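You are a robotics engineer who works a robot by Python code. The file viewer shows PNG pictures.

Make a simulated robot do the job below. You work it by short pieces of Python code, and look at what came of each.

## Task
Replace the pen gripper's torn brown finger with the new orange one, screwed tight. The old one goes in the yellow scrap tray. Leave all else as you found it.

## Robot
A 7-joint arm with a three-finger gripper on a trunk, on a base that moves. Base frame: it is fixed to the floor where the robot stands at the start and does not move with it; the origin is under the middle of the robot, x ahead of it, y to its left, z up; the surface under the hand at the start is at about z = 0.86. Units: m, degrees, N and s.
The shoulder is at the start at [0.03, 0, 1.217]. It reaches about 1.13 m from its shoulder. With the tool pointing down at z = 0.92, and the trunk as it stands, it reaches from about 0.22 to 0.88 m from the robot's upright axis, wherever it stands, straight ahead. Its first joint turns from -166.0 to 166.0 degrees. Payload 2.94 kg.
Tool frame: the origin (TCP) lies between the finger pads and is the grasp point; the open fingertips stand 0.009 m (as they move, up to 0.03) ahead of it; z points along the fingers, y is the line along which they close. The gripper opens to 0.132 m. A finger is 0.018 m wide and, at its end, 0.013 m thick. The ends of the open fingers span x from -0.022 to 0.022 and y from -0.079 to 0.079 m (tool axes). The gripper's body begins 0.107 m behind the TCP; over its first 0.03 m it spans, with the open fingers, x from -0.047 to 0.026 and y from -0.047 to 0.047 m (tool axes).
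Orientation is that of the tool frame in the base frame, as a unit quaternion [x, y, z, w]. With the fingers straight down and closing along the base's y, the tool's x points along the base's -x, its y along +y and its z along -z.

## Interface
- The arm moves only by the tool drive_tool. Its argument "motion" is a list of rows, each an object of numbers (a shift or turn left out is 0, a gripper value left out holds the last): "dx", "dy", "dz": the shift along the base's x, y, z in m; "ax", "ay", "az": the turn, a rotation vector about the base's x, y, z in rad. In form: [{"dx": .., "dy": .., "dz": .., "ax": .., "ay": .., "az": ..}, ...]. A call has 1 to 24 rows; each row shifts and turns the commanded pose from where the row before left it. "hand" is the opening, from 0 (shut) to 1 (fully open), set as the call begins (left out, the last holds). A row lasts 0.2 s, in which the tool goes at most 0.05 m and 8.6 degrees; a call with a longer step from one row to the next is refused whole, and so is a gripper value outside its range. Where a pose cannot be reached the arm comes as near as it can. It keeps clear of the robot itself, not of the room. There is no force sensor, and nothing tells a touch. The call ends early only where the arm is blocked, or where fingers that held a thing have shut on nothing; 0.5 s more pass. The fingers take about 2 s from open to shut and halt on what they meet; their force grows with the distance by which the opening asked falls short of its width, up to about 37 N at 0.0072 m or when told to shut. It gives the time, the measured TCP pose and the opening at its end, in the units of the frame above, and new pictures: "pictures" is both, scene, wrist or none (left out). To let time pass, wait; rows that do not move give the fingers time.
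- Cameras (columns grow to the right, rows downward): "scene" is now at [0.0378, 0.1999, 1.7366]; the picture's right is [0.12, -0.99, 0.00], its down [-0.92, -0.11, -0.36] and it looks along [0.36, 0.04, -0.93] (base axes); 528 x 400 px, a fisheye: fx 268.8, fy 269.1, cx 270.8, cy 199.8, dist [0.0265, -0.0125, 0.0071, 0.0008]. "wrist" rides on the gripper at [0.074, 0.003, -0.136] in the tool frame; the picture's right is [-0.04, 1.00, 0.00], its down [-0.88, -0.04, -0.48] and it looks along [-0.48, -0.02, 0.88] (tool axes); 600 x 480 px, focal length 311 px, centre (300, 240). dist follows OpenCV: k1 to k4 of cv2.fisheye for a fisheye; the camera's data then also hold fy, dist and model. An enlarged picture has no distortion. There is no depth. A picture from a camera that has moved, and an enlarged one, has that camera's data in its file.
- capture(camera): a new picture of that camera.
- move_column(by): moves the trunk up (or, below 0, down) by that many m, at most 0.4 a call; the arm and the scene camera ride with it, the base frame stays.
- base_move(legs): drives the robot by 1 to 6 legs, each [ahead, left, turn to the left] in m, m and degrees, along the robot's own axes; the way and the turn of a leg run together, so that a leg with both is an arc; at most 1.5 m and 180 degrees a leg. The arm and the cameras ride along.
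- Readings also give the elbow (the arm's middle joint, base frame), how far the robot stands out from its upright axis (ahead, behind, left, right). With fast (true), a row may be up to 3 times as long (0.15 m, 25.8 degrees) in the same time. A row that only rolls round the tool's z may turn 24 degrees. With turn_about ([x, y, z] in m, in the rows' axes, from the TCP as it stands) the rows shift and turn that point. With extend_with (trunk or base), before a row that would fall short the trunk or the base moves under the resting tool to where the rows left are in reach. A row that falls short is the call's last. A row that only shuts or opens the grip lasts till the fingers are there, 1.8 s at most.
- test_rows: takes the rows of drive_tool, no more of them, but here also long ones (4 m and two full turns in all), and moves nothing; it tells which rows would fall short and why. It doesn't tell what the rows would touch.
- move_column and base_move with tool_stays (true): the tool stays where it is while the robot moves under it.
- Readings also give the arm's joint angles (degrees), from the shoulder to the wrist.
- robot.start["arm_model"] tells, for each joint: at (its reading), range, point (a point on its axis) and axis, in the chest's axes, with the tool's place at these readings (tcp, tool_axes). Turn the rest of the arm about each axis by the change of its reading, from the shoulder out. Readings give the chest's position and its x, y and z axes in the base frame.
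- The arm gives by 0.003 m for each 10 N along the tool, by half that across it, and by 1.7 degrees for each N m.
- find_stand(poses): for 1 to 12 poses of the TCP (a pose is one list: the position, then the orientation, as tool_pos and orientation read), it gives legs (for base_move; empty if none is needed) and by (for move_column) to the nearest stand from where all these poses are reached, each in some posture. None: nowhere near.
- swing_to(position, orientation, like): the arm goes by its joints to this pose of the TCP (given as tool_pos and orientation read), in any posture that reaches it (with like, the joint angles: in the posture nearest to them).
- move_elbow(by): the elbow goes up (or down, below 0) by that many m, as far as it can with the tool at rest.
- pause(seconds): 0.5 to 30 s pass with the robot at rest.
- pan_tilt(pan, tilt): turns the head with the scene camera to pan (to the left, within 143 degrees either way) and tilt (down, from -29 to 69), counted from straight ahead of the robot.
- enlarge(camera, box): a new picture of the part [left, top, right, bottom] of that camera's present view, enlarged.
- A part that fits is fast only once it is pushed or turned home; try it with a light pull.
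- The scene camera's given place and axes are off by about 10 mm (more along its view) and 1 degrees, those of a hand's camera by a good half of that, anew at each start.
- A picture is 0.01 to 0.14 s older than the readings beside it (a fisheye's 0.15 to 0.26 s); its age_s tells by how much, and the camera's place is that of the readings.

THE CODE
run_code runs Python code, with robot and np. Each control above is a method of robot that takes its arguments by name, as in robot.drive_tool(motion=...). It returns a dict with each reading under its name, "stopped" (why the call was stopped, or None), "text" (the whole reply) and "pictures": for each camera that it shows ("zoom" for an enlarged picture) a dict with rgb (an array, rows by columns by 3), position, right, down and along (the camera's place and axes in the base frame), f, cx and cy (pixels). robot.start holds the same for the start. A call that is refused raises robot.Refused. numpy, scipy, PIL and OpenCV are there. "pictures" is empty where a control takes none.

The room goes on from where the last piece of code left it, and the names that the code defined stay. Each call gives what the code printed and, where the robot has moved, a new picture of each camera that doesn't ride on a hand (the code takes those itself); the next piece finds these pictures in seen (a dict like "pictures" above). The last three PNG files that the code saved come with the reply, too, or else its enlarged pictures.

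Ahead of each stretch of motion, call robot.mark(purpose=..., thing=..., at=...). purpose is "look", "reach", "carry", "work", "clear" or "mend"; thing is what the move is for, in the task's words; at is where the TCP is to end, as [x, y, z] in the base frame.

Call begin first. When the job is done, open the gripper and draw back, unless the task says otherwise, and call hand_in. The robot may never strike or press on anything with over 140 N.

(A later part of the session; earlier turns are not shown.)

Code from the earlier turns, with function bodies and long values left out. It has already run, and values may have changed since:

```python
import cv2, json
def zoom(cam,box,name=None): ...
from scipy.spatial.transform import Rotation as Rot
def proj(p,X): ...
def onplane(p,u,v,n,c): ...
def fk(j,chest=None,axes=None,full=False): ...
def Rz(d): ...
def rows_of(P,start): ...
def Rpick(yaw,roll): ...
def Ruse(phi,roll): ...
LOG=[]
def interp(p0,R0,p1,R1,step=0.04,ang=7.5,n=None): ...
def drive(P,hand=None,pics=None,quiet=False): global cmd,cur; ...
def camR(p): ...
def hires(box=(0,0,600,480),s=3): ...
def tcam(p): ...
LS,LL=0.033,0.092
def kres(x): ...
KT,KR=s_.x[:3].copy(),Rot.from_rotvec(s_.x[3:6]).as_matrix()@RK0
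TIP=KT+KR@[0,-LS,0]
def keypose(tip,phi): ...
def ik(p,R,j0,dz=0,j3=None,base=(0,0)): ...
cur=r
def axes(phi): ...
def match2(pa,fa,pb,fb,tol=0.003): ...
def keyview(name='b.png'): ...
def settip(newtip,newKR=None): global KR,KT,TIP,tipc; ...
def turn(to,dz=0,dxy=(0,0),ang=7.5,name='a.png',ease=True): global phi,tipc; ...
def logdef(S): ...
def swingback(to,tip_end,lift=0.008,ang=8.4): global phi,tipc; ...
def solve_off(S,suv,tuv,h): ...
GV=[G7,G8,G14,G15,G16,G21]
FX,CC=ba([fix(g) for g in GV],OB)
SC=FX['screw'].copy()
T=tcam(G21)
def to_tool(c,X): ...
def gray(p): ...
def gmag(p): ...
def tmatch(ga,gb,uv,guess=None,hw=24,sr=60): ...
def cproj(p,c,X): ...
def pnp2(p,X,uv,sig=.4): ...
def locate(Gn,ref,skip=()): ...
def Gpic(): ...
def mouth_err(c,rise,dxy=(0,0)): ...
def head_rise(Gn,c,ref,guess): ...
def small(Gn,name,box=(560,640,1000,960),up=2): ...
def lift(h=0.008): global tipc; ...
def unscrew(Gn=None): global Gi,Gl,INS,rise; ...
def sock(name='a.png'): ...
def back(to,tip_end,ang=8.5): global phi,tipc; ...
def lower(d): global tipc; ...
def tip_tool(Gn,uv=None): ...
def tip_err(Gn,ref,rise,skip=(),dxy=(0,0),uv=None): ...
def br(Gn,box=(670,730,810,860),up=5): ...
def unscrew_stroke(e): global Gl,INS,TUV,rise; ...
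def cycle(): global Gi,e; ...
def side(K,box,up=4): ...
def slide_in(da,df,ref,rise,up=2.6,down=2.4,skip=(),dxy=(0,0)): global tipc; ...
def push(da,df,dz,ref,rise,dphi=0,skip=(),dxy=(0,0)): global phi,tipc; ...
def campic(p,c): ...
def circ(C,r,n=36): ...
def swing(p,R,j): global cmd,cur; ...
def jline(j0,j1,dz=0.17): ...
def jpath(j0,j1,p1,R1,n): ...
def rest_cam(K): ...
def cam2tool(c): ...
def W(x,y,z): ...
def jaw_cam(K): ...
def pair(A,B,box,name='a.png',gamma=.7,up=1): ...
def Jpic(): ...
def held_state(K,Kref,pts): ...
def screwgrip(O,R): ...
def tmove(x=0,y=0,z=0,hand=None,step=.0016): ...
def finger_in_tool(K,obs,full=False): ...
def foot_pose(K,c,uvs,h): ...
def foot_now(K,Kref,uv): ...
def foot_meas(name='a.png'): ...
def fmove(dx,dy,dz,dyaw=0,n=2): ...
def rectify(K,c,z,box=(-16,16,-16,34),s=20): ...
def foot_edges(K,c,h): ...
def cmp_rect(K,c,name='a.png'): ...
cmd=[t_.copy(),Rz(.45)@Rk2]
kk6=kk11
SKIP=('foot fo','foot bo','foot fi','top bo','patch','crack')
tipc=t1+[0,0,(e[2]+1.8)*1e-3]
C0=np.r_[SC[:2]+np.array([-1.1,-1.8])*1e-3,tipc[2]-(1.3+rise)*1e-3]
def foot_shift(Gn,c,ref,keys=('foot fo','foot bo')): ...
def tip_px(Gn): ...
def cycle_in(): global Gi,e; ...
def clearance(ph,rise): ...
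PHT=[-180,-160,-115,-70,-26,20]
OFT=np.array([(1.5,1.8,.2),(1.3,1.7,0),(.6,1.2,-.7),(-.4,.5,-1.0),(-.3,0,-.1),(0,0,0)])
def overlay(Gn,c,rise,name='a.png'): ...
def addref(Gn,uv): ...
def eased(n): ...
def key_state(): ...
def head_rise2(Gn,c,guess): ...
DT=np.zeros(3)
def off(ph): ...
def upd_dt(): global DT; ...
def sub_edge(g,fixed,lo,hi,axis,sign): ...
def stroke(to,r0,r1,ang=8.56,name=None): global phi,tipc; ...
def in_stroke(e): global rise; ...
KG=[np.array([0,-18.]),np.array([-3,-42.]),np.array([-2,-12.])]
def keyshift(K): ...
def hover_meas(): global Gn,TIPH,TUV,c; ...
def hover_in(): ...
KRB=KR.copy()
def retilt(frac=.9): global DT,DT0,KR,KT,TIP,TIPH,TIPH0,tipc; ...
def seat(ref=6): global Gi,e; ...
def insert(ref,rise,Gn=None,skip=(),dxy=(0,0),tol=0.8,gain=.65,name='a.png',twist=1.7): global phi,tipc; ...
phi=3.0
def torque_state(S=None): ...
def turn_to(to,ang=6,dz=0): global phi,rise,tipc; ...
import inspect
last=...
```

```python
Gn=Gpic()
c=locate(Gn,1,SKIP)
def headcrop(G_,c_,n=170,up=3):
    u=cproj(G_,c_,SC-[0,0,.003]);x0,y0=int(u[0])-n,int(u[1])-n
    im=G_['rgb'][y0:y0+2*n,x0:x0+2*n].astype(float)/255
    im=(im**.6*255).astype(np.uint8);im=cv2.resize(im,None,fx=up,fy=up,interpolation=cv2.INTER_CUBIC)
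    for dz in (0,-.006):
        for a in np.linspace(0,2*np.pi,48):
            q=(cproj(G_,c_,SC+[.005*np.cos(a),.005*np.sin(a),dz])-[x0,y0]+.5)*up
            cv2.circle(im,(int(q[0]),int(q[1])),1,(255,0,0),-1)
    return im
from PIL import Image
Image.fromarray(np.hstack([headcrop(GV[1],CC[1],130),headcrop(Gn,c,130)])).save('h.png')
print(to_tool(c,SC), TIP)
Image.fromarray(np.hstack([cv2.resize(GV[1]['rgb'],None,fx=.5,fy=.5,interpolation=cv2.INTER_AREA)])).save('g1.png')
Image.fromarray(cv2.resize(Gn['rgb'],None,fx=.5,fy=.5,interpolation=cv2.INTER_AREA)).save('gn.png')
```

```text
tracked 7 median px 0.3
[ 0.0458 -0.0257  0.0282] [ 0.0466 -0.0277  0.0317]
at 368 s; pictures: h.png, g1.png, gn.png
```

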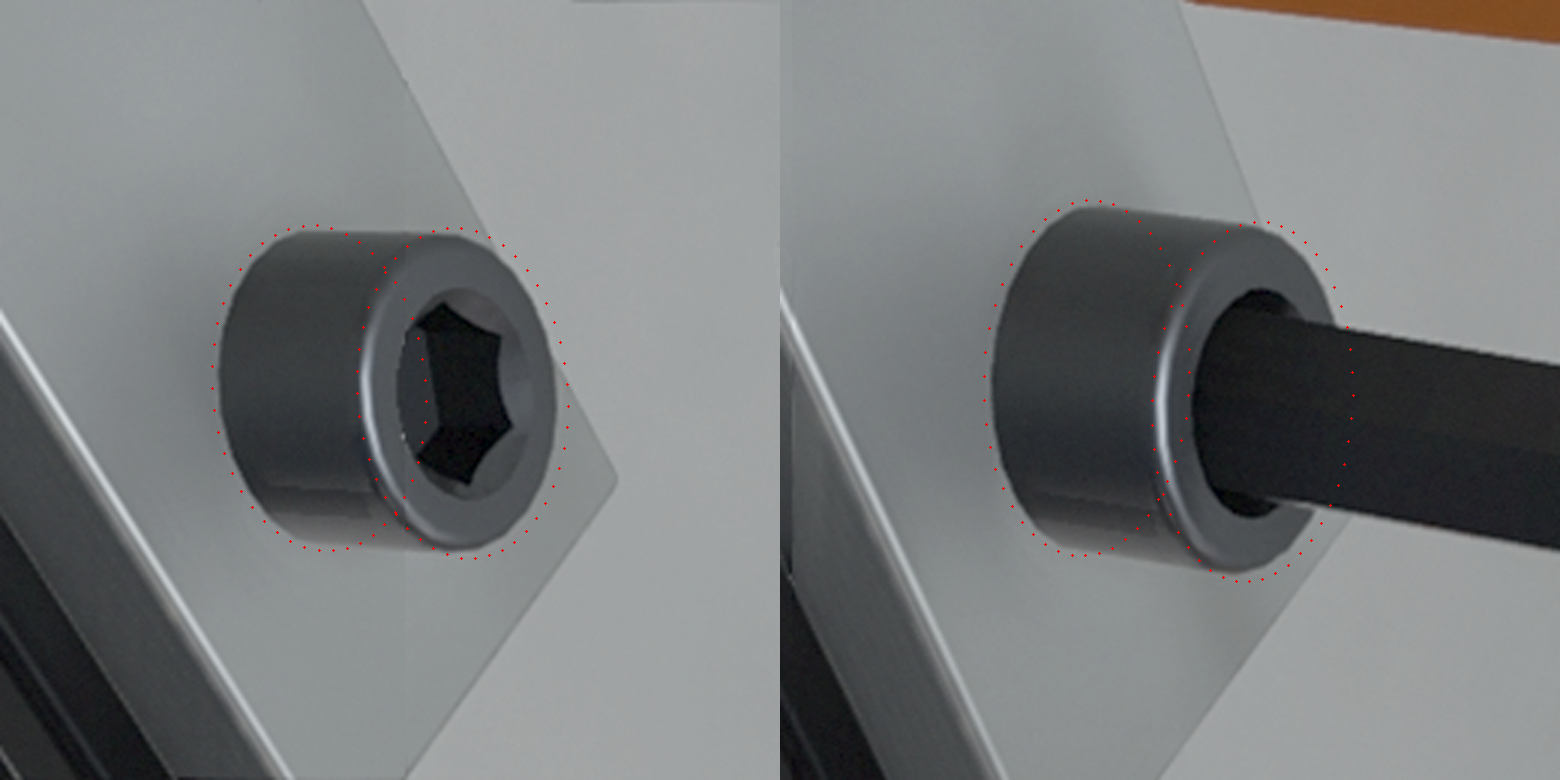

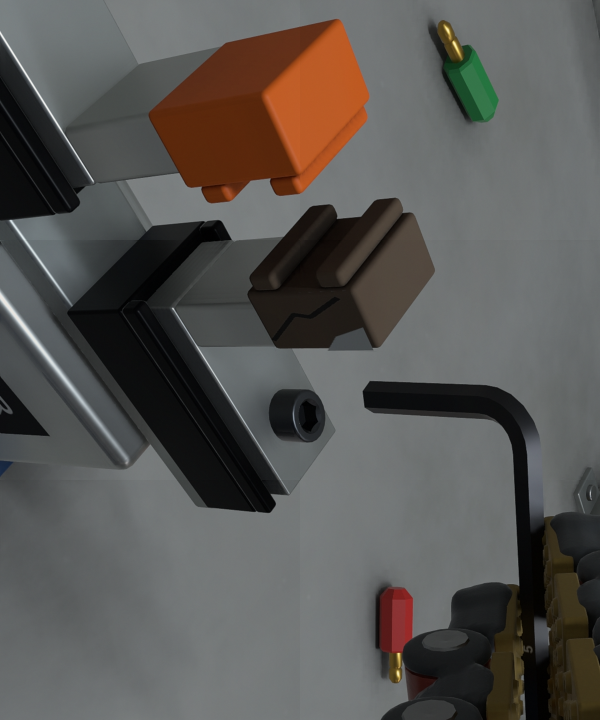

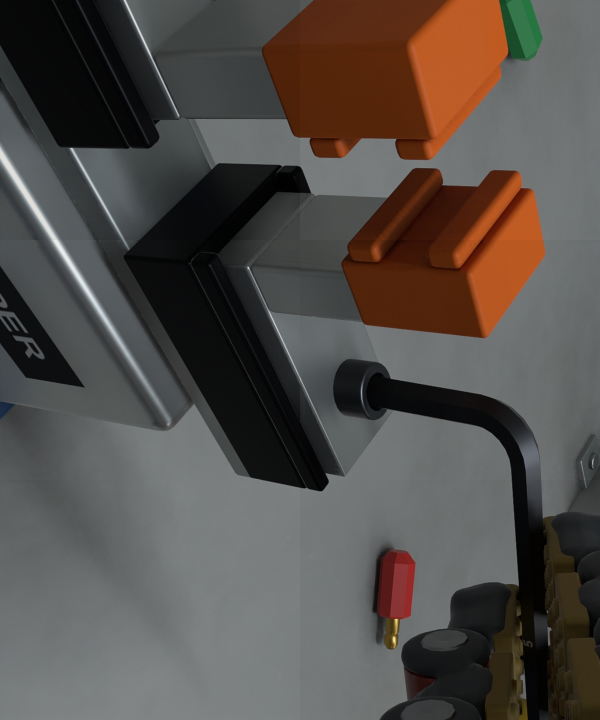

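```python
Kn=hires([225,70,425,390],6)
def g_(im): return ((im/255.)**.6*255).astype(np.uint8)
a=g_(kk6['rgb'][600:1440,300:850]);b=g_(Kn['rgb'][600:1440,300:850])
Image.fromarray(np.hstack([a,b])).save('k.png')
print(KT, KRB, LS, DT)
```

```text
[0.0439 0.0013 0.0161] [[-0.9993  0.0156  0.034 ]
 [-0.0028  0.8761 -0.4822]
 [-0.0373 -0.482  -0.8754]] 0.033 [ 0. -0. -0.]
at 368 s; pictures: k.png
```

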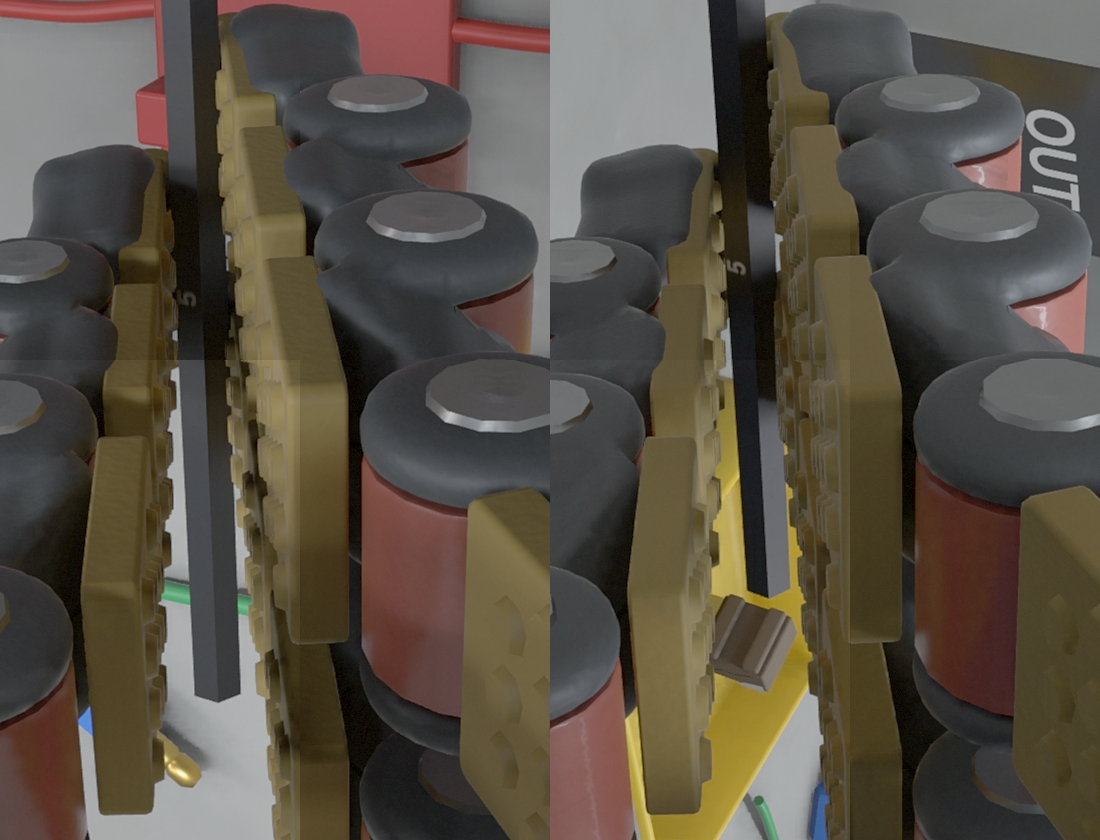

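```python
from scipy.optimize import least_squares
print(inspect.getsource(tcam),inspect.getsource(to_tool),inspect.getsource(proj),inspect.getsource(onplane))
KT0=np.array([0.0412,0,0.0219]);tc=tcam(kk6)
a0,u0_,n0=KRB.T
P5=onplane(tc,487,899,[a0[2],0,-a0[0]],KT0@[a0[2],0,-a0[0]]-.002);PE=onplane(tc,517,1290,[a0[2],0,-a0[0]],KT0@[a0[2],0,-a0[0]]-.002)
print(P5,PE,(P5-KT0)@KRB,(PE-KT0)@KRB)
def keyfit(c,d5,de,verbose=True):
    sc=to_tool(c,SC);up=(to_tool(c,SC+[0,0,1.])-sc)
    def T(q,X):
        R=Rot.from_rotvec([0,q[2],0]).as_matrix();return KT0+[q[0]*1e-3,0,q[1]*1e-3]+R@(X-KT0)
    def res(q):
        r=[proj(tc,T(q,P5))[1]-899-d5,proj(tc,T(q,PE))[1]-1290-de]
        s=T(q,KT0-u0_*.029);r+=[(proj(tc,s)[1]-proj(tc,sc)[1])/2]+list(((s-sc)*1e3)[[0,2]]/.7)
        return r
    o=least_squares(res,[0,0,0.]);q=o.x;k=T(q,KT0);a=T(q,KT0+a0)-k
    zc=lambda x:(k+a*(x*1e-3-k[0])/a[0])[2]*1e3
    if verbose: print('corner',k*1e3,'theta',np.degrees(q[2]),'z at x=13,0,-13',zc(13),zc(0),zc(-13),'res',np.round(o.fun,2),'up',up,'key up',T(q,KT0+u0_)-k)
    return k,q[2]
keyfit(c,KG[0][1],KG[1][1])
```

```text
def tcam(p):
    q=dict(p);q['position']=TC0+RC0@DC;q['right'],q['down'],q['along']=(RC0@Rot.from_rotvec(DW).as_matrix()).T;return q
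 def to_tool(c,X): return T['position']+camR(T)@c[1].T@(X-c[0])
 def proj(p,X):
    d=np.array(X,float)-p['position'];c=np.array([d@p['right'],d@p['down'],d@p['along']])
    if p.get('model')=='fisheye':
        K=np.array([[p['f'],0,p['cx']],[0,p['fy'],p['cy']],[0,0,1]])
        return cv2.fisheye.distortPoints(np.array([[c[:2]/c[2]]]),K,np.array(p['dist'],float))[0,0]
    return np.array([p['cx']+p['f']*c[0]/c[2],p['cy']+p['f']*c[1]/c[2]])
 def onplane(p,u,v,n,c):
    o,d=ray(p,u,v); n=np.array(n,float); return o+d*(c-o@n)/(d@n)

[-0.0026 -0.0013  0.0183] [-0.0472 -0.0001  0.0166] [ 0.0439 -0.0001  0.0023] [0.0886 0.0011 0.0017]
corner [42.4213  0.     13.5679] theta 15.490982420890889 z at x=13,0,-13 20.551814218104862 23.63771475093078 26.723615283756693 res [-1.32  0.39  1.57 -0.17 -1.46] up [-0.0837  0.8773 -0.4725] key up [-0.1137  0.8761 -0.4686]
at 368 s; pictures: none, as the robot has not moved
```

```python
def status(ref):
    global Gn,c
    Gn=Gpic();c=locate(Gn,ref,SKIP);keyshift(hires([225,70,425,310],6));k,th=keyfit(c,KG[0][1],KG[1][1])
    # the long arm's true heading, from the pen gripper's own edges
    Rtw=c[1]@camR(T).T;a=Rtw@Rot.from_rotvec([0,th,0]).as_matrix()@a0;h=Rtw@a0
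    print('   key heading',round(np.degrees(np.arctan2(a[1],a[0])),2),'hand heading',round(np.degrees(np.arctan2(h[1],h[0])),2),'phi',phi);return k,th
k_,th_=status(1)
turn_to(-148,ang=5)
k_,th_=status(1)
small(Gn,'a.png',up=1.5)
```

```text
tracked 7 median px 0.31
   key shift px: 5 [ -0.4 -31.2] end [   1.  -105.2] bend [-14.5  -0.2]
corner [42.4202  0.     13.5784] theta 15.486281454524265 z at x=13,0,-13 20.559476701329064 23.644250539203735 26.729024377078414 res [-1.33  0.39  1.59 -0.17 -1.47] up [-0.0838  0.8773 -0.4725] key up [-0.1137  0.8761 -0.4686]
   key heading -125.5 hand heading -139.12 phi -140
t 368.8 phi -148 end [   0.9 -107.1] defl a,f,z [ 1.6  2.8 -1.3] rot a,f,z [ 0.43 -0.53  0.97] gap 0.0055
   tracked 7 median px 0.2
   key shift px: 5 [ -0.4 -31.2] end [   0.9 -107.1] bend [-15.   1.]
corner [42.1404  0.     13.7281] theta 15.830580803927699 z at x=13,0,-13 20.8280327173352 23.99544305121025 27.162853385085302 res [-0.84  0.25  0.99 -0.14 -0.92] up [-0.0934  0.8779 -0.4697] key up [-0.1165  0.8761 -0.4679]
   key heading -132.46 hand heading -146.4 phi -148
at 369 s; pictures: scene, a.png
```

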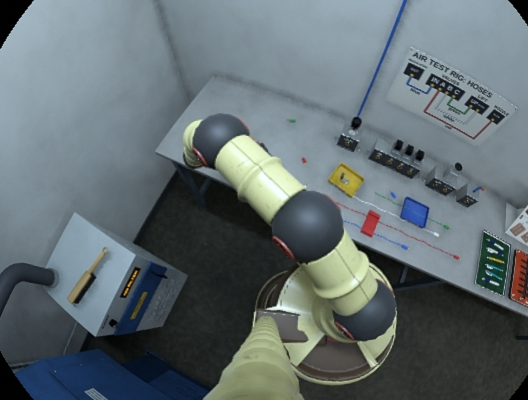

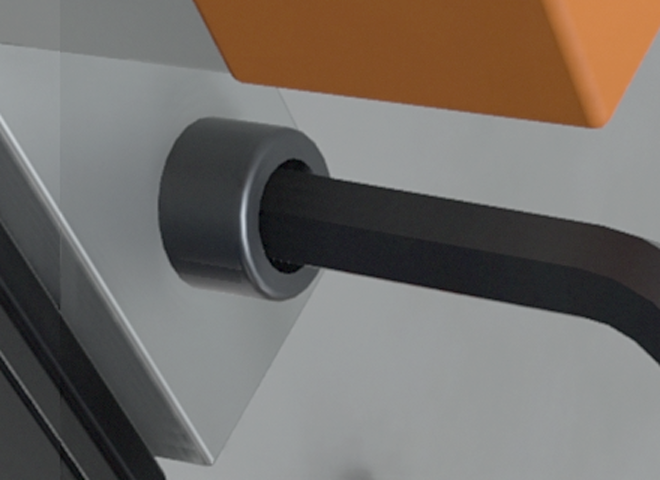

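```python
robot.mark(purpose='work',thing='screw of the new orange finger',at=[float(x) for x in keypose(tipc,-166)[0]])
last=KG[1][1]
for to in (-157,-166):
    w,e=turn_to(to,ang=5);k_,th_=status(5)
    if w>1.4 or last-e>9: break
    last=e
small(Gn,'a.png',up=1.5)
```

```text
t 369.5 phi -157 end [   2.5 -113.1] defl a,f,z [ 1.7  4.  -0.1] rot a,f,z [ 0.52 -0.65  0.94] gap 0.0055
   tracked 8 median px 0.28
   key shift px: 5 [ -0.  -31.1] end [   2.5 -113.1] bend [-17.5   5.3]
corner [41.8895  0.     12.4915] theta 17.253363374243335 z at x=13,0,-13 20.295090625959368 23.806636729813395 27.31818283366742 res [ 0.03 -0.01 -0.03  0.01  0.03] up [-0.0942  0.8751 -0.4747] key up [-0.1281  0.8761 -0.4649]
   key heading -140.95 hand heading -156.1 phi -157
t 370.3 phi -166 end [   8.6 -124.7] defl a,f,z [ 0.9  5.6 -0.7] rot a,f,z [ 0.61 -0.57  0.85] gap 0.0055
   tracked 6 median px 0.21
   key shift px: 5 [  1.4 -31.8] end [   8.6 -124.6] bend [-9.8 16.8]
corner [41.4506  0.     11.3108] theta 19.27358461896135 z at x=13,0,-13 20.08302575709544 24.09132751470812 28.099629272320797 res [ 0.11 -0.04 -0.13 -0.03  0.1 ] up [-0.0918  0.8796 -0.4669] key up [-0.1444  0.8761 -0.4601]
   key heading -148.24 hand heading -165.24 phi -166
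at 370 s; pictures: scene, a.png
```

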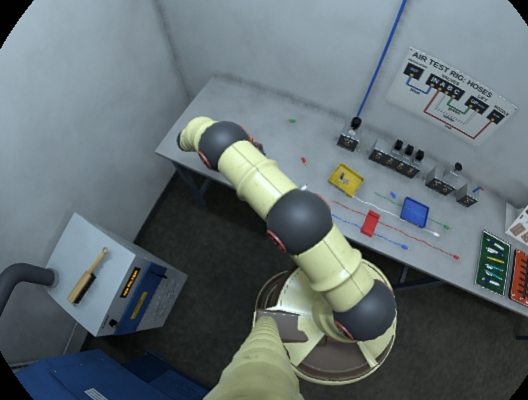

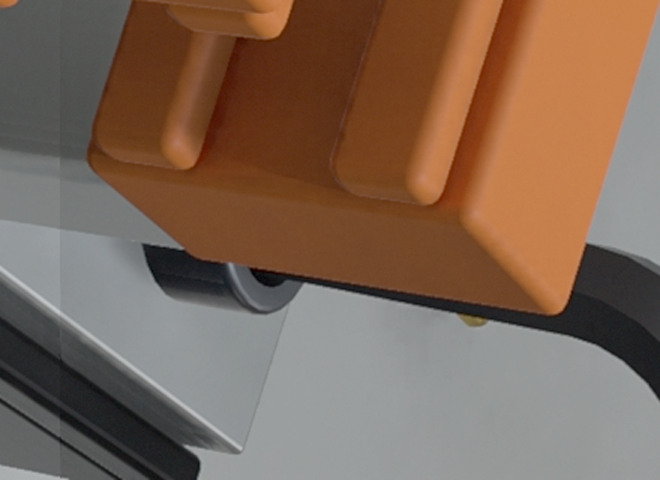

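```python
a_,f_=axes(phi);tip166=tipc.copy()
t1=tipc-f_*.003
robot.mark(purpose='work',thing='screw of the new orange finger',at=[float(x) for x in keypose(t1,-169)[0]])
drive([keypose((tipc+t1)/2,-167.5),keypose(t1,-169)],quiet=True);tipc=t1;phi=-169
torque_state();k_,th_=status(5)
small(Gn,'a.png',up=1.5)
Kn=hires([225,70,425,390],6);Image.fromarray(g_(Kn['rgb'][200:1440,0:900])).save('k.png')
```

```text
t 370.9 phi -169 end [   5.4 -122.5] defl a,f,z [ 1.4  7.4 -1.2] rot a,f,z [ 0.79 -0.53  0.63] gap 0.0055
   tracked 5 median px 0.17
   key shift px: 5 [  1.6 -32.3] end [   5.4 -122.4] bend None
corner [41.9247  0.     11.4511] theta 18.603628697180813 z at x=13,0,-13 20.00041455722308 23.84284747912413 27.685280401025178 res [-1.22  0.4   1.38 -0.17 -1.26] up [-0.0934  0.8802 -0.4653] key up [-0.139   0.8761 -0.4617]
   key heading -152.1 hand heading -168.53 phi -169
at 371 s; pictures: scene, a.png, k.png
```

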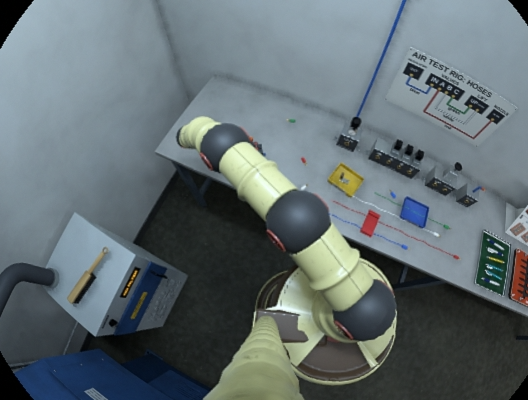

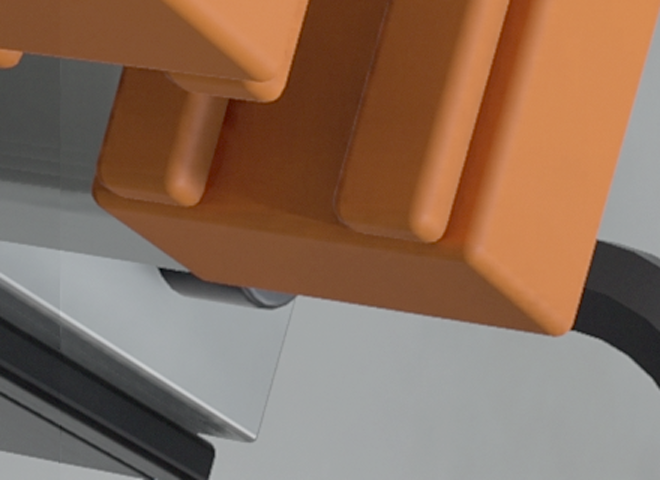

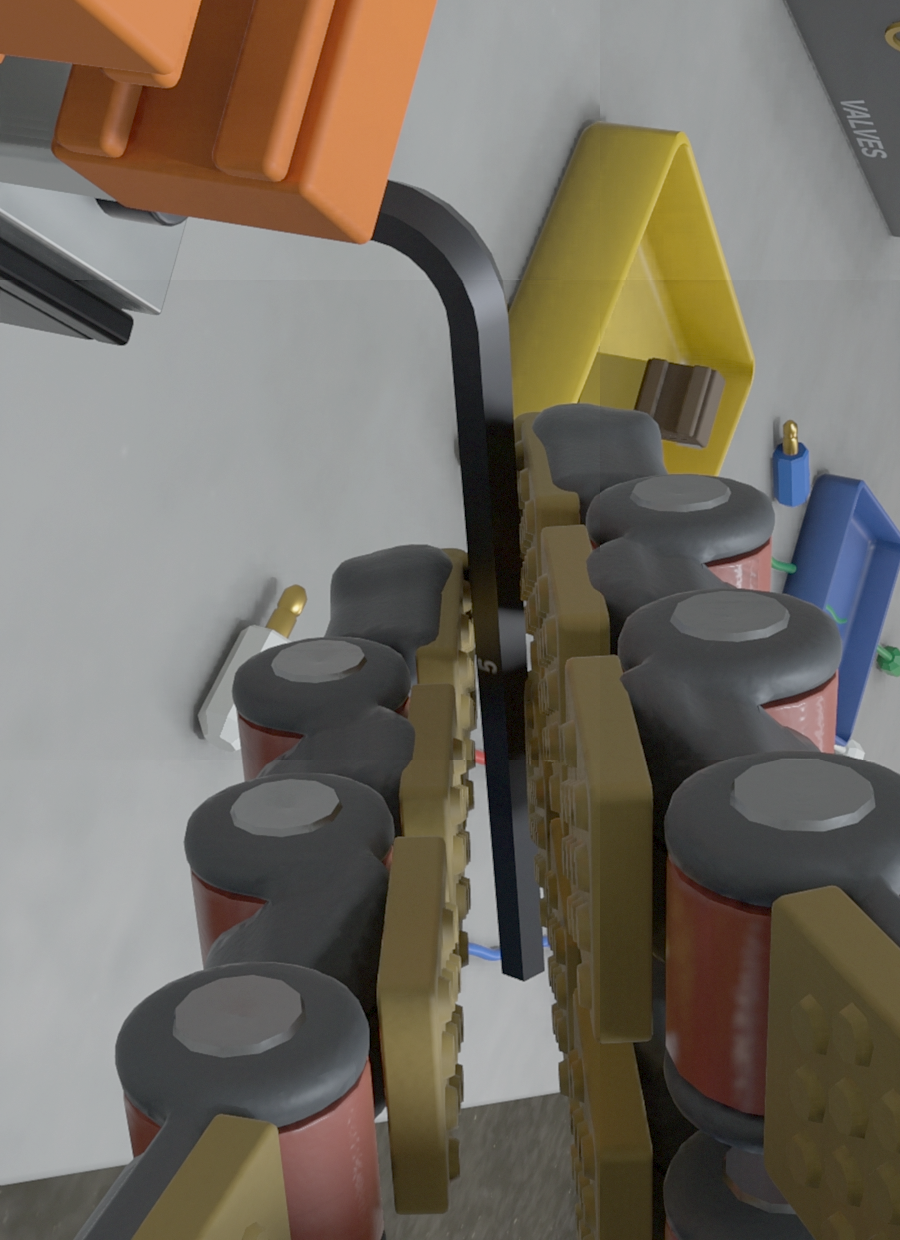

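```python
def firm(dphi,df):
    global tipc,phi
    to=phi-dphi;a_,f_=axes(phi);a2,f2_=axes(to)
    d=tipc-C0;t1=C0+Rz(-dphi)@(d-off(phi))+off(to)-f2_*df*1e-3
    robot.mark(purpose='work',thing='screw of the new orange finger',at=[float(x) for x in keypose(t1,to)[0]])
    drive([keypose((tipc+t1)/2,(phi+to)/2),keypose(t1,to)],quiet=True);tipc=t1;phi=to
    torque_state();return status(5)
k_,th_=firm(5,2)
small(Gn,'a.png',up=1.5)
Kn=hires([225,70,425,390],6);Image.fromarray(g_(Kn['rgb'][200:1440,0:900])).save('k.png')
```

```text
t 371.6 phi -174 end [   1.  -118.8] defl a,f,z [ 1.6  9.3 -0.5] rot a,f,z [ 0.82 -0.64  0.65] gap 0.0055
   tracked 3 median px 0.16
   key shift px: 5 [  0.7 -33.1] end [   1.  -118.8] bend None
corner [42.2043  0.     11.9392] theta 17.80963542505006 z at x=13,0,-13 20.132810745985683 23.78014045409762 27.427470162209556 res [-1.3   0.42  1.5  -0.16 -1.37] up [-0.0942  0.8822 -0.4613] key up [-0.1326  0.8761 -0.4636]
   key heading -157.5 hand heading -173.26 phi -174
at 372 s; pictures: scene, a.png, k.png
```

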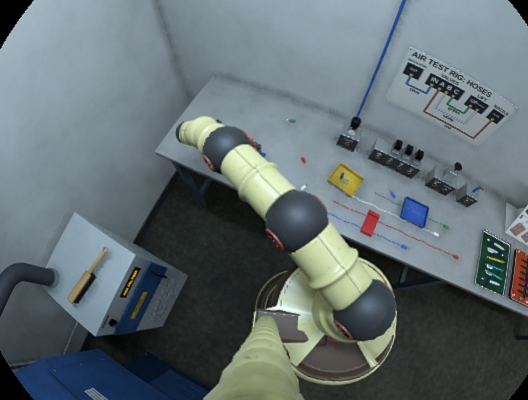

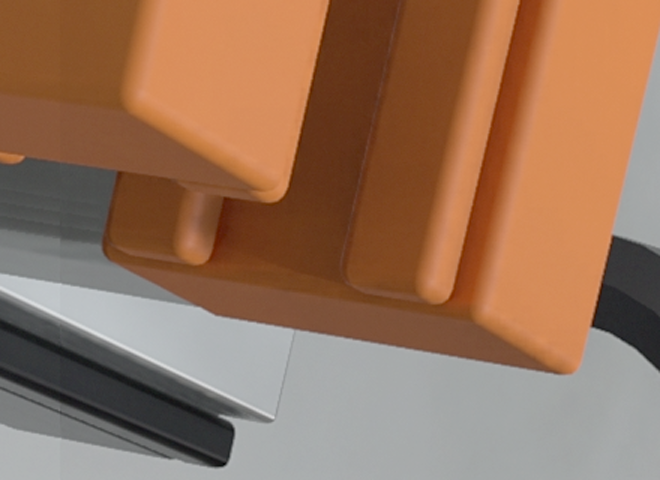

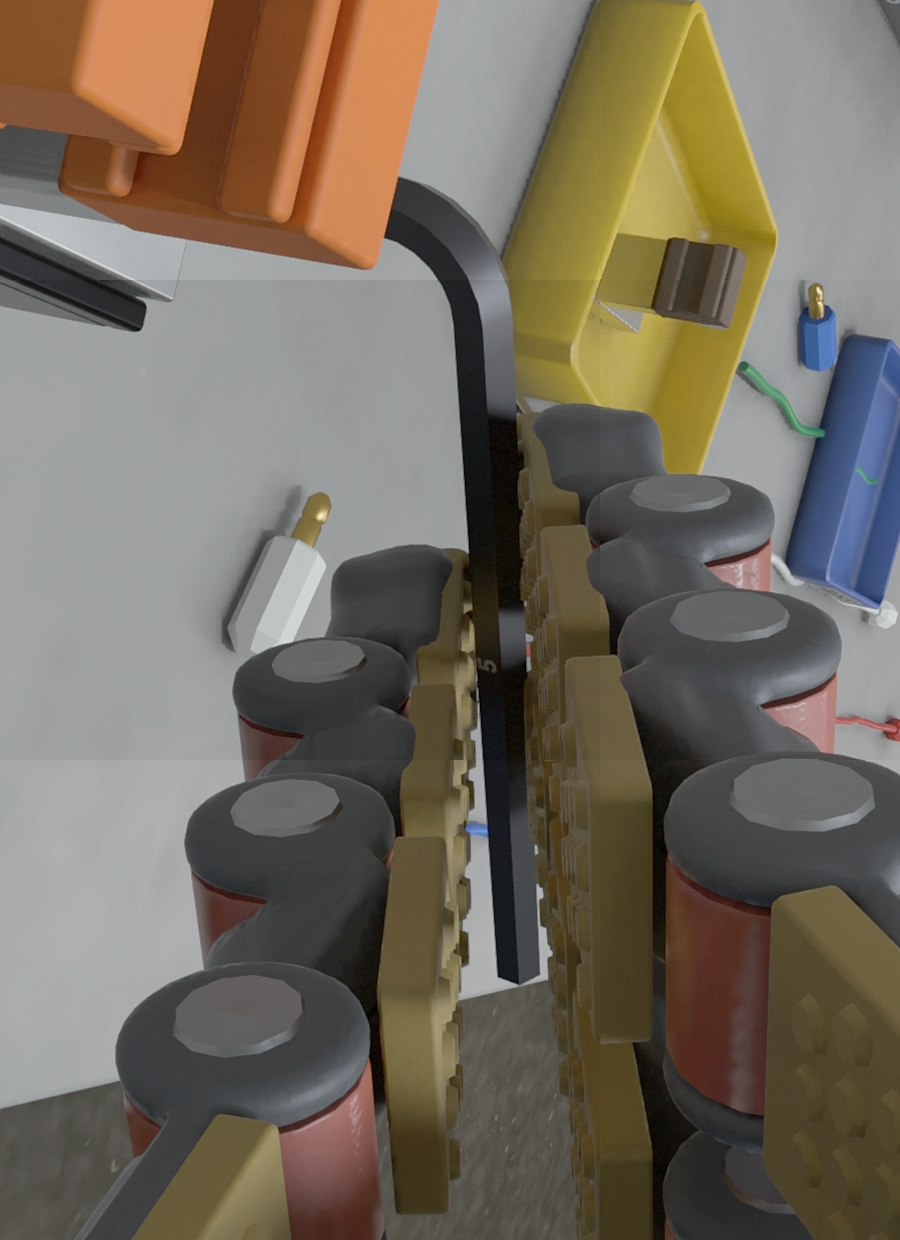

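```python
print(cur['text'])
r=robot.test_rows(motion=[{'dx':0}]);print(r)
print(PHT,OFT)
```

```text
time: 371.6
tool_pos: [0.5905, 0.3201, 1.0248]
orientation: [0.851, 0.088, -0.001, 0.518]
finger_gap: 0.0055
joint angles: [-46.3, 76.1, 11.7, 46.0, 137.4, -95.5, 50.8]
elbow: [0.3366, 0.3207, 1.407]
joints allow a turn about the tool's z of: [120.0, -220.0]
trunk travel left (down, up): [-0.451, 0.089]
robot x, y, heading: [0.0004, 0.0009, -0.1]
stands out: [0.671, 0.296, 0.615, 0.27]
chest position: [0.0064, 0.0021, 1.386]
chest axes: [[1.0, -0.0001, -0.005], [0.0001, 1.0, -0.0012], [0.005, 0.0012, 1.0]]
head pan, tilt: [6.9, 68.4]
{'stopped': None, 'text': 'every row is in reach', 'every row is in reach': '', 'pictures': {}}
[-180, -160, -115, -70, -26, 20] [[ 1.5  1.8  0.2]
 [ 1.3  1.7  0. ]
 [ 0.6  1.2 -0.7]
 [-0.4  0.5 -1. ]
 [-0.3  0.  -0.1]
 [ 0.   0.   0. ]]
at 372 s; pictures: scene
```

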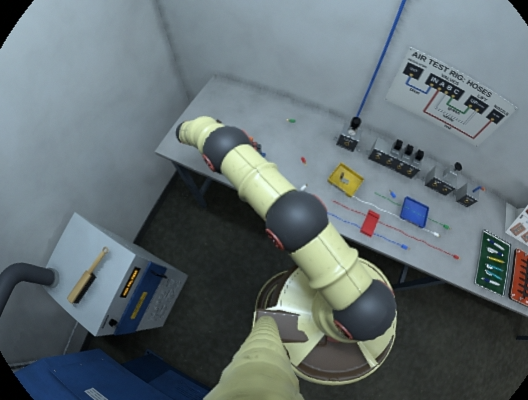

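```python
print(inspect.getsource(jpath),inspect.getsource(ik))
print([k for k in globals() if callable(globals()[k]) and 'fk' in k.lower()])
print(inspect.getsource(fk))
def fkerr(r):
    p,R=fk(np.array(r['joint angles'],float))[:2];A=np.array(r['chest axes']).T
    return (np.array(r['tool_pos'])-(np.array(r['chest position'])+A@p))*1e3
try:
    for r,_ in LOG[-14:]: print(r['time'],fkerr(r).round(1),r['chest axes'][2],r['tool_pos'],r['robot x, y, heading'])
    print(fkerr(cur))
except Exception as e: print(e)
```

```text
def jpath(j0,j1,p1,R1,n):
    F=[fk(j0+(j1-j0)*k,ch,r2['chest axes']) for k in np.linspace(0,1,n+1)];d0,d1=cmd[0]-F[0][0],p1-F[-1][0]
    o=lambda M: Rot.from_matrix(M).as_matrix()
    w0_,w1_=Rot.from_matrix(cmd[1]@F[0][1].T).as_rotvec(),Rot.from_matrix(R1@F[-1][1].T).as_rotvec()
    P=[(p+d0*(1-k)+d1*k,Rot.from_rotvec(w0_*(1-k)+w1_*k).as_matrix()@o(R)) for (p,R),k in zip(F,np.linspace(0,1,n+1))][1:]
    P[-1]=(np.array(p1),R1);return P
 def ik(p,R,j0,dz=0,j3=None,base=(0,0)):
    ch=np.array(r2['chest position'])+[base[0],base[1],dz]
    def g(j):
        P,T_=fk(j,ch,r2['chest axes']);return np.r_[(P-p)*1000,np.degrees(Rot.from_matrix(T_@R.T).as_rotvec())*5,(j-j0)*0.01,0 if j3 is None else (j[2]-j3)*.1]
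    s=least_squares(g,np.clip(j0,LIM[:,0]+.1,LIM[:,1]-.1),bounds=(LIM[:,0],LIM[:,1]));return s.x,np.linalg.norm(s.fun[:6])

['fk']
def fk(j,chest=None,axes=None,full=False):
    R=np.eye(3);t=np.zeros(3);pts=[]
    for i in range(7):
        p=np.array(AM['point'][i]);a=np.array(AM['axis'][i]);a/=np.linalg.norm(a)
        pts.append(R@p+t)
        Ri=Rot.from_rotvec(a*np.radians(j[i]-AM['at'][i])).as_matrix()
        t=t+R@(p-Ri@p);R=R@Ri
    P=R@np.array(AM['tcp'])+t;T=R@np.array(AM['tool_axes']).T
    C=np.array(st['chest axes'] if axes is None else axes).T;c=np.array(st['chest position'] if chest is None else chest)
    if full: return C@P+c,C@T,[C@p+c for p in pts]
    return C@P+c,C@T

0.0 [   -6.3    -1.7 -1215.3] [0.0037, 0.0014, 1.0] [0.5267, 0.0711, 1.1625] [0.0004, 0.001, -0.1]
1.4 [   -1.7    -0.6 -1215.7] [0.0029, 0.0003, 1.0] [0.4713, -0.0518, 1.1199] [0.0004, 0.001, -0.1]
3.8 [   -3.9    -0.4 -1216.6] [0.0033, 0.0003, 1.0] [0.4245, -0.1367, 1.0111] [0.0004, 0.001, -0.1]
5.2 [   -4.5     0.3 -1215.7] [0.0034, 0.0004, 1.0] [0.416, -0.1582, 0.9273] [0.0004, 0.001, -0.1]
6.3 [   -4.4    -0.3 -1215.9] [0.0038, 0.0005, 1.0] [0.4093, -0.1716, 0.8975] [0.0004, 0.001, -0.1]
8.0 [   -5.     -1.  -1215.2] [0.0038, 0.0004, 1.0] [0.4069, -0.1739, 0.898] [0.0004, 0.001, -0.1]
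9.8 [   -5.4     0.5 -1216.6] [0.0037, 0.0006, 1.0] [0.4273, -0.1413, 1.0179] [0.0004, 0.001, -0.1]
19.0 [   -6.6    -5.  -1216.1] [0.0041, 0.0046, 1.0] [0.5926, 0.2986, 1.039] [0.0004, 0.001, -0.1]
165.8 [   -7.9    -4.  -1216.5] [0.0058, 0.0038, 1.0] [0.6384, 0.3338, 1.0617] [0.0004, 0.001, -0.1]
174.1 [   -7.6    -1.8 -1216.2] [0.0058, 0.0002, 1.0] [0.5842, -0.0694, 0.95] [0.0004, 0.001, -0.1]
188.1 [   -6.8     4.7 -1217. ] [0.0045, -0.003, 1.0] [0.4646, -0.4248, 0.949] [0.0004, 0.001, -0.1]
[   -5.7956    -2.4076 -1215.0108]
at 372 s; pictures: none, as the robot has not moved
```

```python
def firm(dphi,df):
    global tipc,phi
    to=phi-dphi;a_,f_=axes(phi);a2,f2_=axes(to)
    d=tipc-C0;t1=C0+Rz(-dphi)@(d-off(phi))+off(to)-f2_*df*1e-3
    P=[keypose((tipc+t1)/2,(phi+to)/2),keypose(t1,to)]
    print(robot.test_rows(motion=rows_of(P,cmd))['text'])
    robot.mark(purpose='work',thing='screw of the new orange finger',at=[float(x) for x in P[-1][0]])
    drive(P,quiet=True);tipc=t1;phi=to
    torque_state();keyshift(hires([225,70,425,310],6));print(cur['chest axes'][2],cur['joint angles'])
G174=Gn
firm(4,2)
Gn=Gpic()
Kn=hires([150,0,450,390],6);Image.fromarray(g_(cv2.resize(Kn['rgb'],None,fx=.5,fy=.5,interpolation=cv2.INTER_AREA))).save('k.png')
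```

```text
every row is in reach
t 372.3 phi -178 end [  -0.7 -114.8] defl a,f,z [ 1.6 10.6 -1.5] rot a,f,z [ 1.12 -0.61  0.35] gap 0.0055
   key shift px: 5 [  0.7 -33.7] end [  -0.7 -114.8] bend [-22.3  37.3]
[0.0045, 0.0004, 1.0] [-45.7, 80.4, 8.9, 41.0, 139.5, -100.1, 50.5]
at 372 s; pictures: scene, k.png
```

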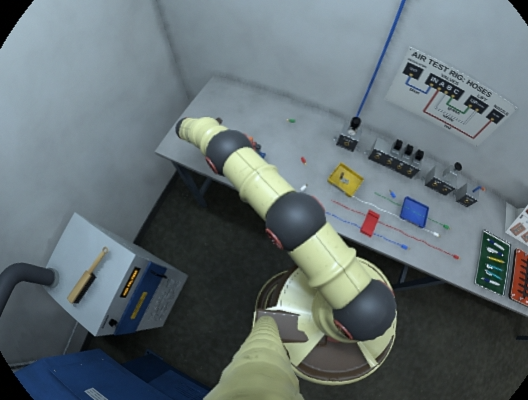

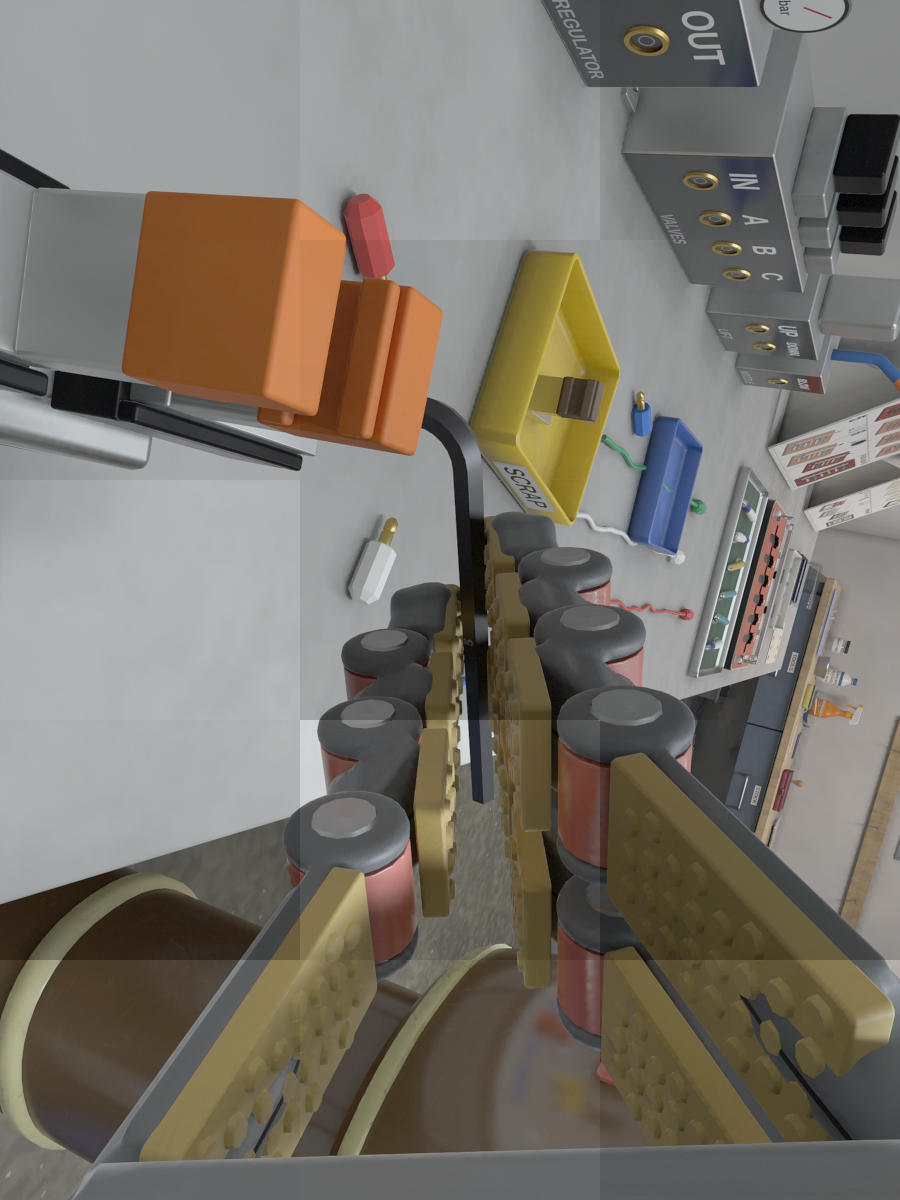

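```python
firm(7,2.4)
Gn=Gpic()
Kn=hires([150,0,450,390],6);Image.fromarray(g_(cv2.resize(Kn['rgb'],None,fx=.5,fy=.5,interpolation=cv2.INTER_AREA))).save('k.png')
print(cur['text'])
```

```text
every row is in reach
t 373.2 phi -185 end [  -2.2 -105.6] defl a,f,z [ 1.6 10.7 -1.1] rot a,f,z [ 1.14 -0.18  0.36] gap 0.0053
   key shift px: 5 [  0.9 -34.9] end [  -2.2 -105.6] bend [-20.   28.9]
[0.0032, -0.0003, 1.0] [-44.4, 88.9, 3.3, 31.2, 142.7, -108.4, 50.0]
time: 373.2
tool_pos: [0.5924, 0.3324, 1.0235]
orientation: [0.853, 0.002, -0.05, 0.519]
finger_gap: 0.0053
joint angles: [-44.4, 88.9, 3.3, 31.2, 142.7, -108.4, 50.0]
elbow: [0.3475, 0.3118, 1.3405]
joints allow a turn about the tool's z of: [120.0, -220.0]
trunk travel left (down, up): [-0.451, 0.089]
robot x, y, heading: [0.0003, 0.0009, -0.1]
stands out: [0.7, 0.297, 0.632, 0.27]
chest position: [0.0026, -0.0007, 1.3857]
chest axes: [[1.0, 0.0, -0.0032], [0.0, 1.0, 0.0003], [0.0032, -0.0003, 1.0]]
head pan, tilt: [6.9, 68.4]
at 373 s; pictures: scene, k.png
```

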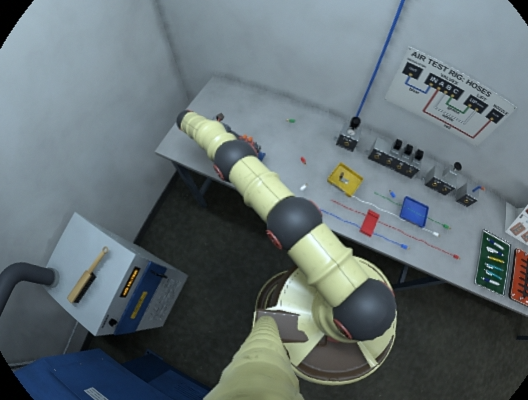

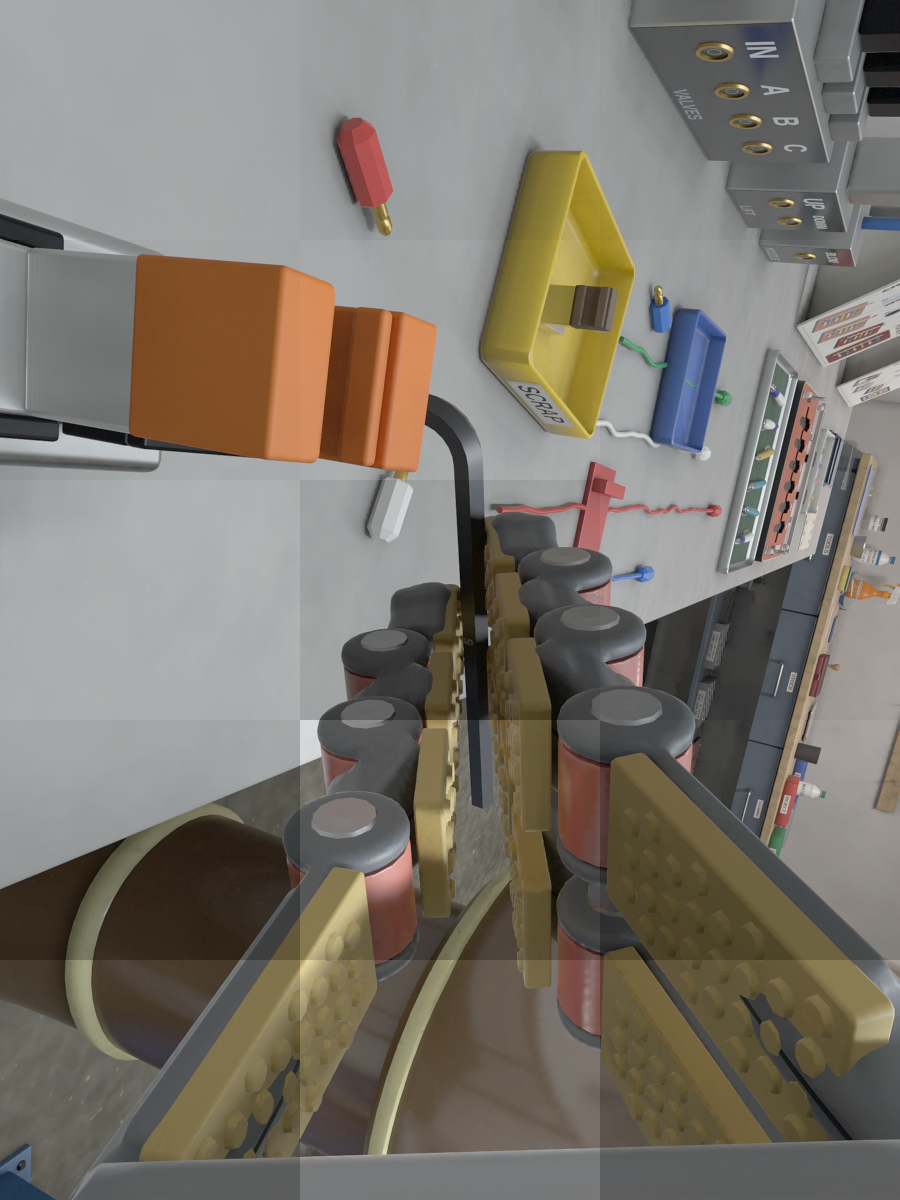

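```python
a_,f_=axes(phi);t1=tipc+f_*.0085+a_*.0005
P=[keypose(tipc+(t1-tipc)*k,phi+2*k) for k in(.3,.7,1,1)]
robot.mark(purpose='clear',thing='hex key',at=[float(x) for x in P[-1][0]])
drive(P,quiet=True);tipc=t1;phi+=2
torque_state();keyshift(hires([225,70,425,310],6));print(cur['chest axes'][2],cur['joint angles'])
Kn=hires([150,0,450,390],6);Image.fromarray(g_(cv2.resize(Kn['rgb'],None,fx=.5,fy=.5,interpolation=cv2.INTER_AREA))).save('k.png')
```

```text
t 374.2 phi -183 end [ -6.1 -99.7] defl a,f,z [ 1.8  2.5 -0.7] rot a,f,z [0.51 0.   0.38] gap 0.0053
   key shift px: 5 [ -0.3 -35.1] end [ -6.1 -99.7] bend [-18.7  22.7]
[0.0038, 0.0034, 1.0] [-44.6, 83.8, 6.5, 36.5, 142.3, -103.9, 51.3]
at 374 s; pictures: scene, k.png
```

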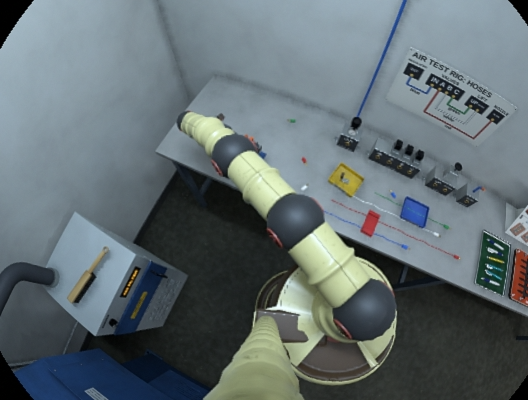

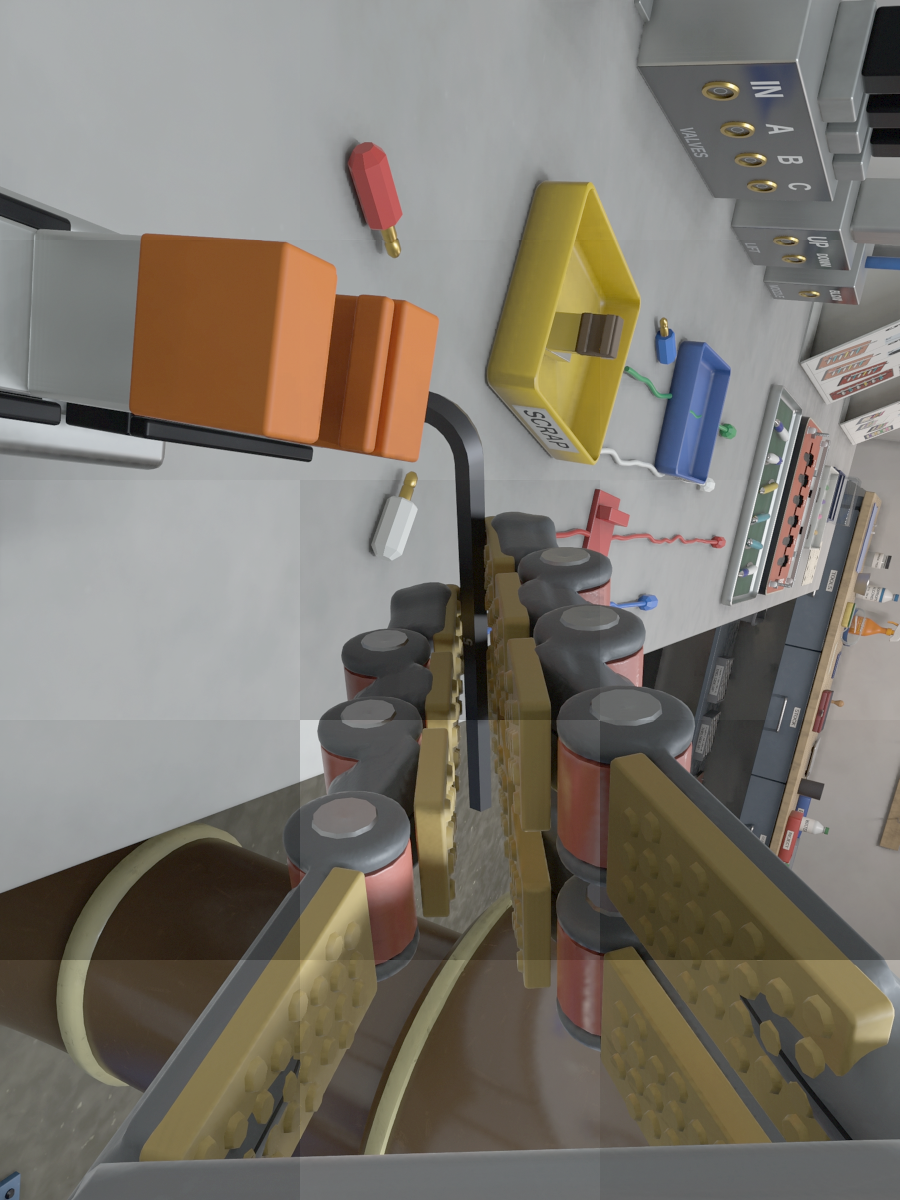

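```python
def feat(r):
    P_,T_,pts=fk(np.array(r['joint angles'],float),r['chest position'],r['chest axes'],True)
    return np.array([pts[3][:2],pts[5][:2],P_[:2]])
A_=[];b_=[]
for r,_ in LOG:
    F=feat(r)
    A_+= [list(F[:,0])+[1,0],list(F[:,1])+[0,1]];b_+=list(r['chest axes'][2][:2])
A_=np.array(A_);b_=np.array(b_);w_=np.linalg.lstsq(A_,b_,rcond=None)[0];print(w_*1e3,np.round((A_@w_-b_)*1e3,2))
def lean(r):
    F=feat(r);return (np.array(r['chest axes'][2][:2])-(w_[:3]@F+w_[3:]))*1e3
print(lean(cur),axes(phi))
```

```text
[6.823  2.8783 1.7742 0.0076 0.9142] [-0.18 -0.04  0.16  0.36 -0.03 -0.07  0.49 -0.01  0.15 -0.23  0.14 -0.15
 -0.11 -0.06  0.13  0.23 -0.31 -0.07 -0.25  0.06 -0.21 -0.02]
[-1.3595 -1.8784] (array([-0.9986,  0.0523,  0.    ]), array([-0.0523, -0.9986,  0.    ]))
at 374 s; pictures: none, as the robot has not moved
```

```python
a_,f_=axes(phi);t1=tipc+f_*.003+a_*.0015
P=[keypose(t1,phi+.7)]+[keypose(t1+[0,0,h],phi+1) for h in(.001,.004,.008,.014)]
print(robot.test_rows(motion=rows_of(P,cmd))['text'])
robot.mark(purpose='clear',thing='hex key',at=[float(x) for x in P[-1][0]])
drive(P,quiet=True);tipc=t1+[0,0,.014];phi+=1
torque_state();keyshift(hires([225,70,425,310],6));print(lean(cur),cur['joint angles'])
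Kn=hires([150,0,450,390],6);Image.fromarray(g_(cv2.resize(Kn['rgb'],None,fx=.5,fy=.5,interpolation=cv2.INTER_AREA))).save('k.png')
zoom('scene',[226,122,270,166],'s.png');
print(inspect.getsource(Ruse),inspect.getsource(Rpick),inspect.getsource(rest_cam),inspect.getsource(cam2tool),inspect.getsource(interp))
```

```text
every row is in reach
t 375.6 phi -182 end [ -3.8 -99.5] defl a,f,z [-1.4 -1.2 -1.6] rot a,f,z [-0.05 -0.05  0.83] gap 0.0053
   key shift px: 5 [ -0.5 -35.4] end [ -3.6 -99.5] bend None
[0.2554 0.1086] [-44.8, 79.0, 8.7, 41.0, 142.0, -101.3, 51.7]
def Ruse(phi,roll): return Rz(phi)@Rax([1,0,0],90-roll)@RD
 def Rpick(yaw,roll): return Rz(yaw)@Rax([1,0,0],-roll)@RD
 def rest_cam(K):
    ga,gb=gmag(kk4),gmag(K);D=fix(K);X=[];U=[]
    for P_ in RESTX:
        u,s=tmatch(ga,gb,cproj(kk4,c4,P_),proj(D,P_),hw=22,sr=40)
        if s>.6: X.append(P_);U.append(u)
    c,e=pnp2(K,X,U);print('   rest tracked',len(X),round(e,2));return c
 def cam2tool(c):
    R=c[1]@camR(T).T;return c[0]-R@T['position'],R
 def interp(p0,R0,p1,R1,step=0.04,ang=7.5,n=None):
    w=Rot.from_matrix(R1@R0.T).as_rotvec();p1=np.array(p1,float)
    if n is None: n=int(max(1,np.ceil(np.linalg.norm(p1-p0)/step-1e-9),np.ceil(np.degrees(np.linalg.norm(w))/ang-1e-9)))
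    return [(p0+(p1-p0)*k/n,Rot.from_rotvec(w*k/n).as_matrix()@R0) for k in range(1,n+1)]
at 376 s; pictures: scene, k.png, s.png
```

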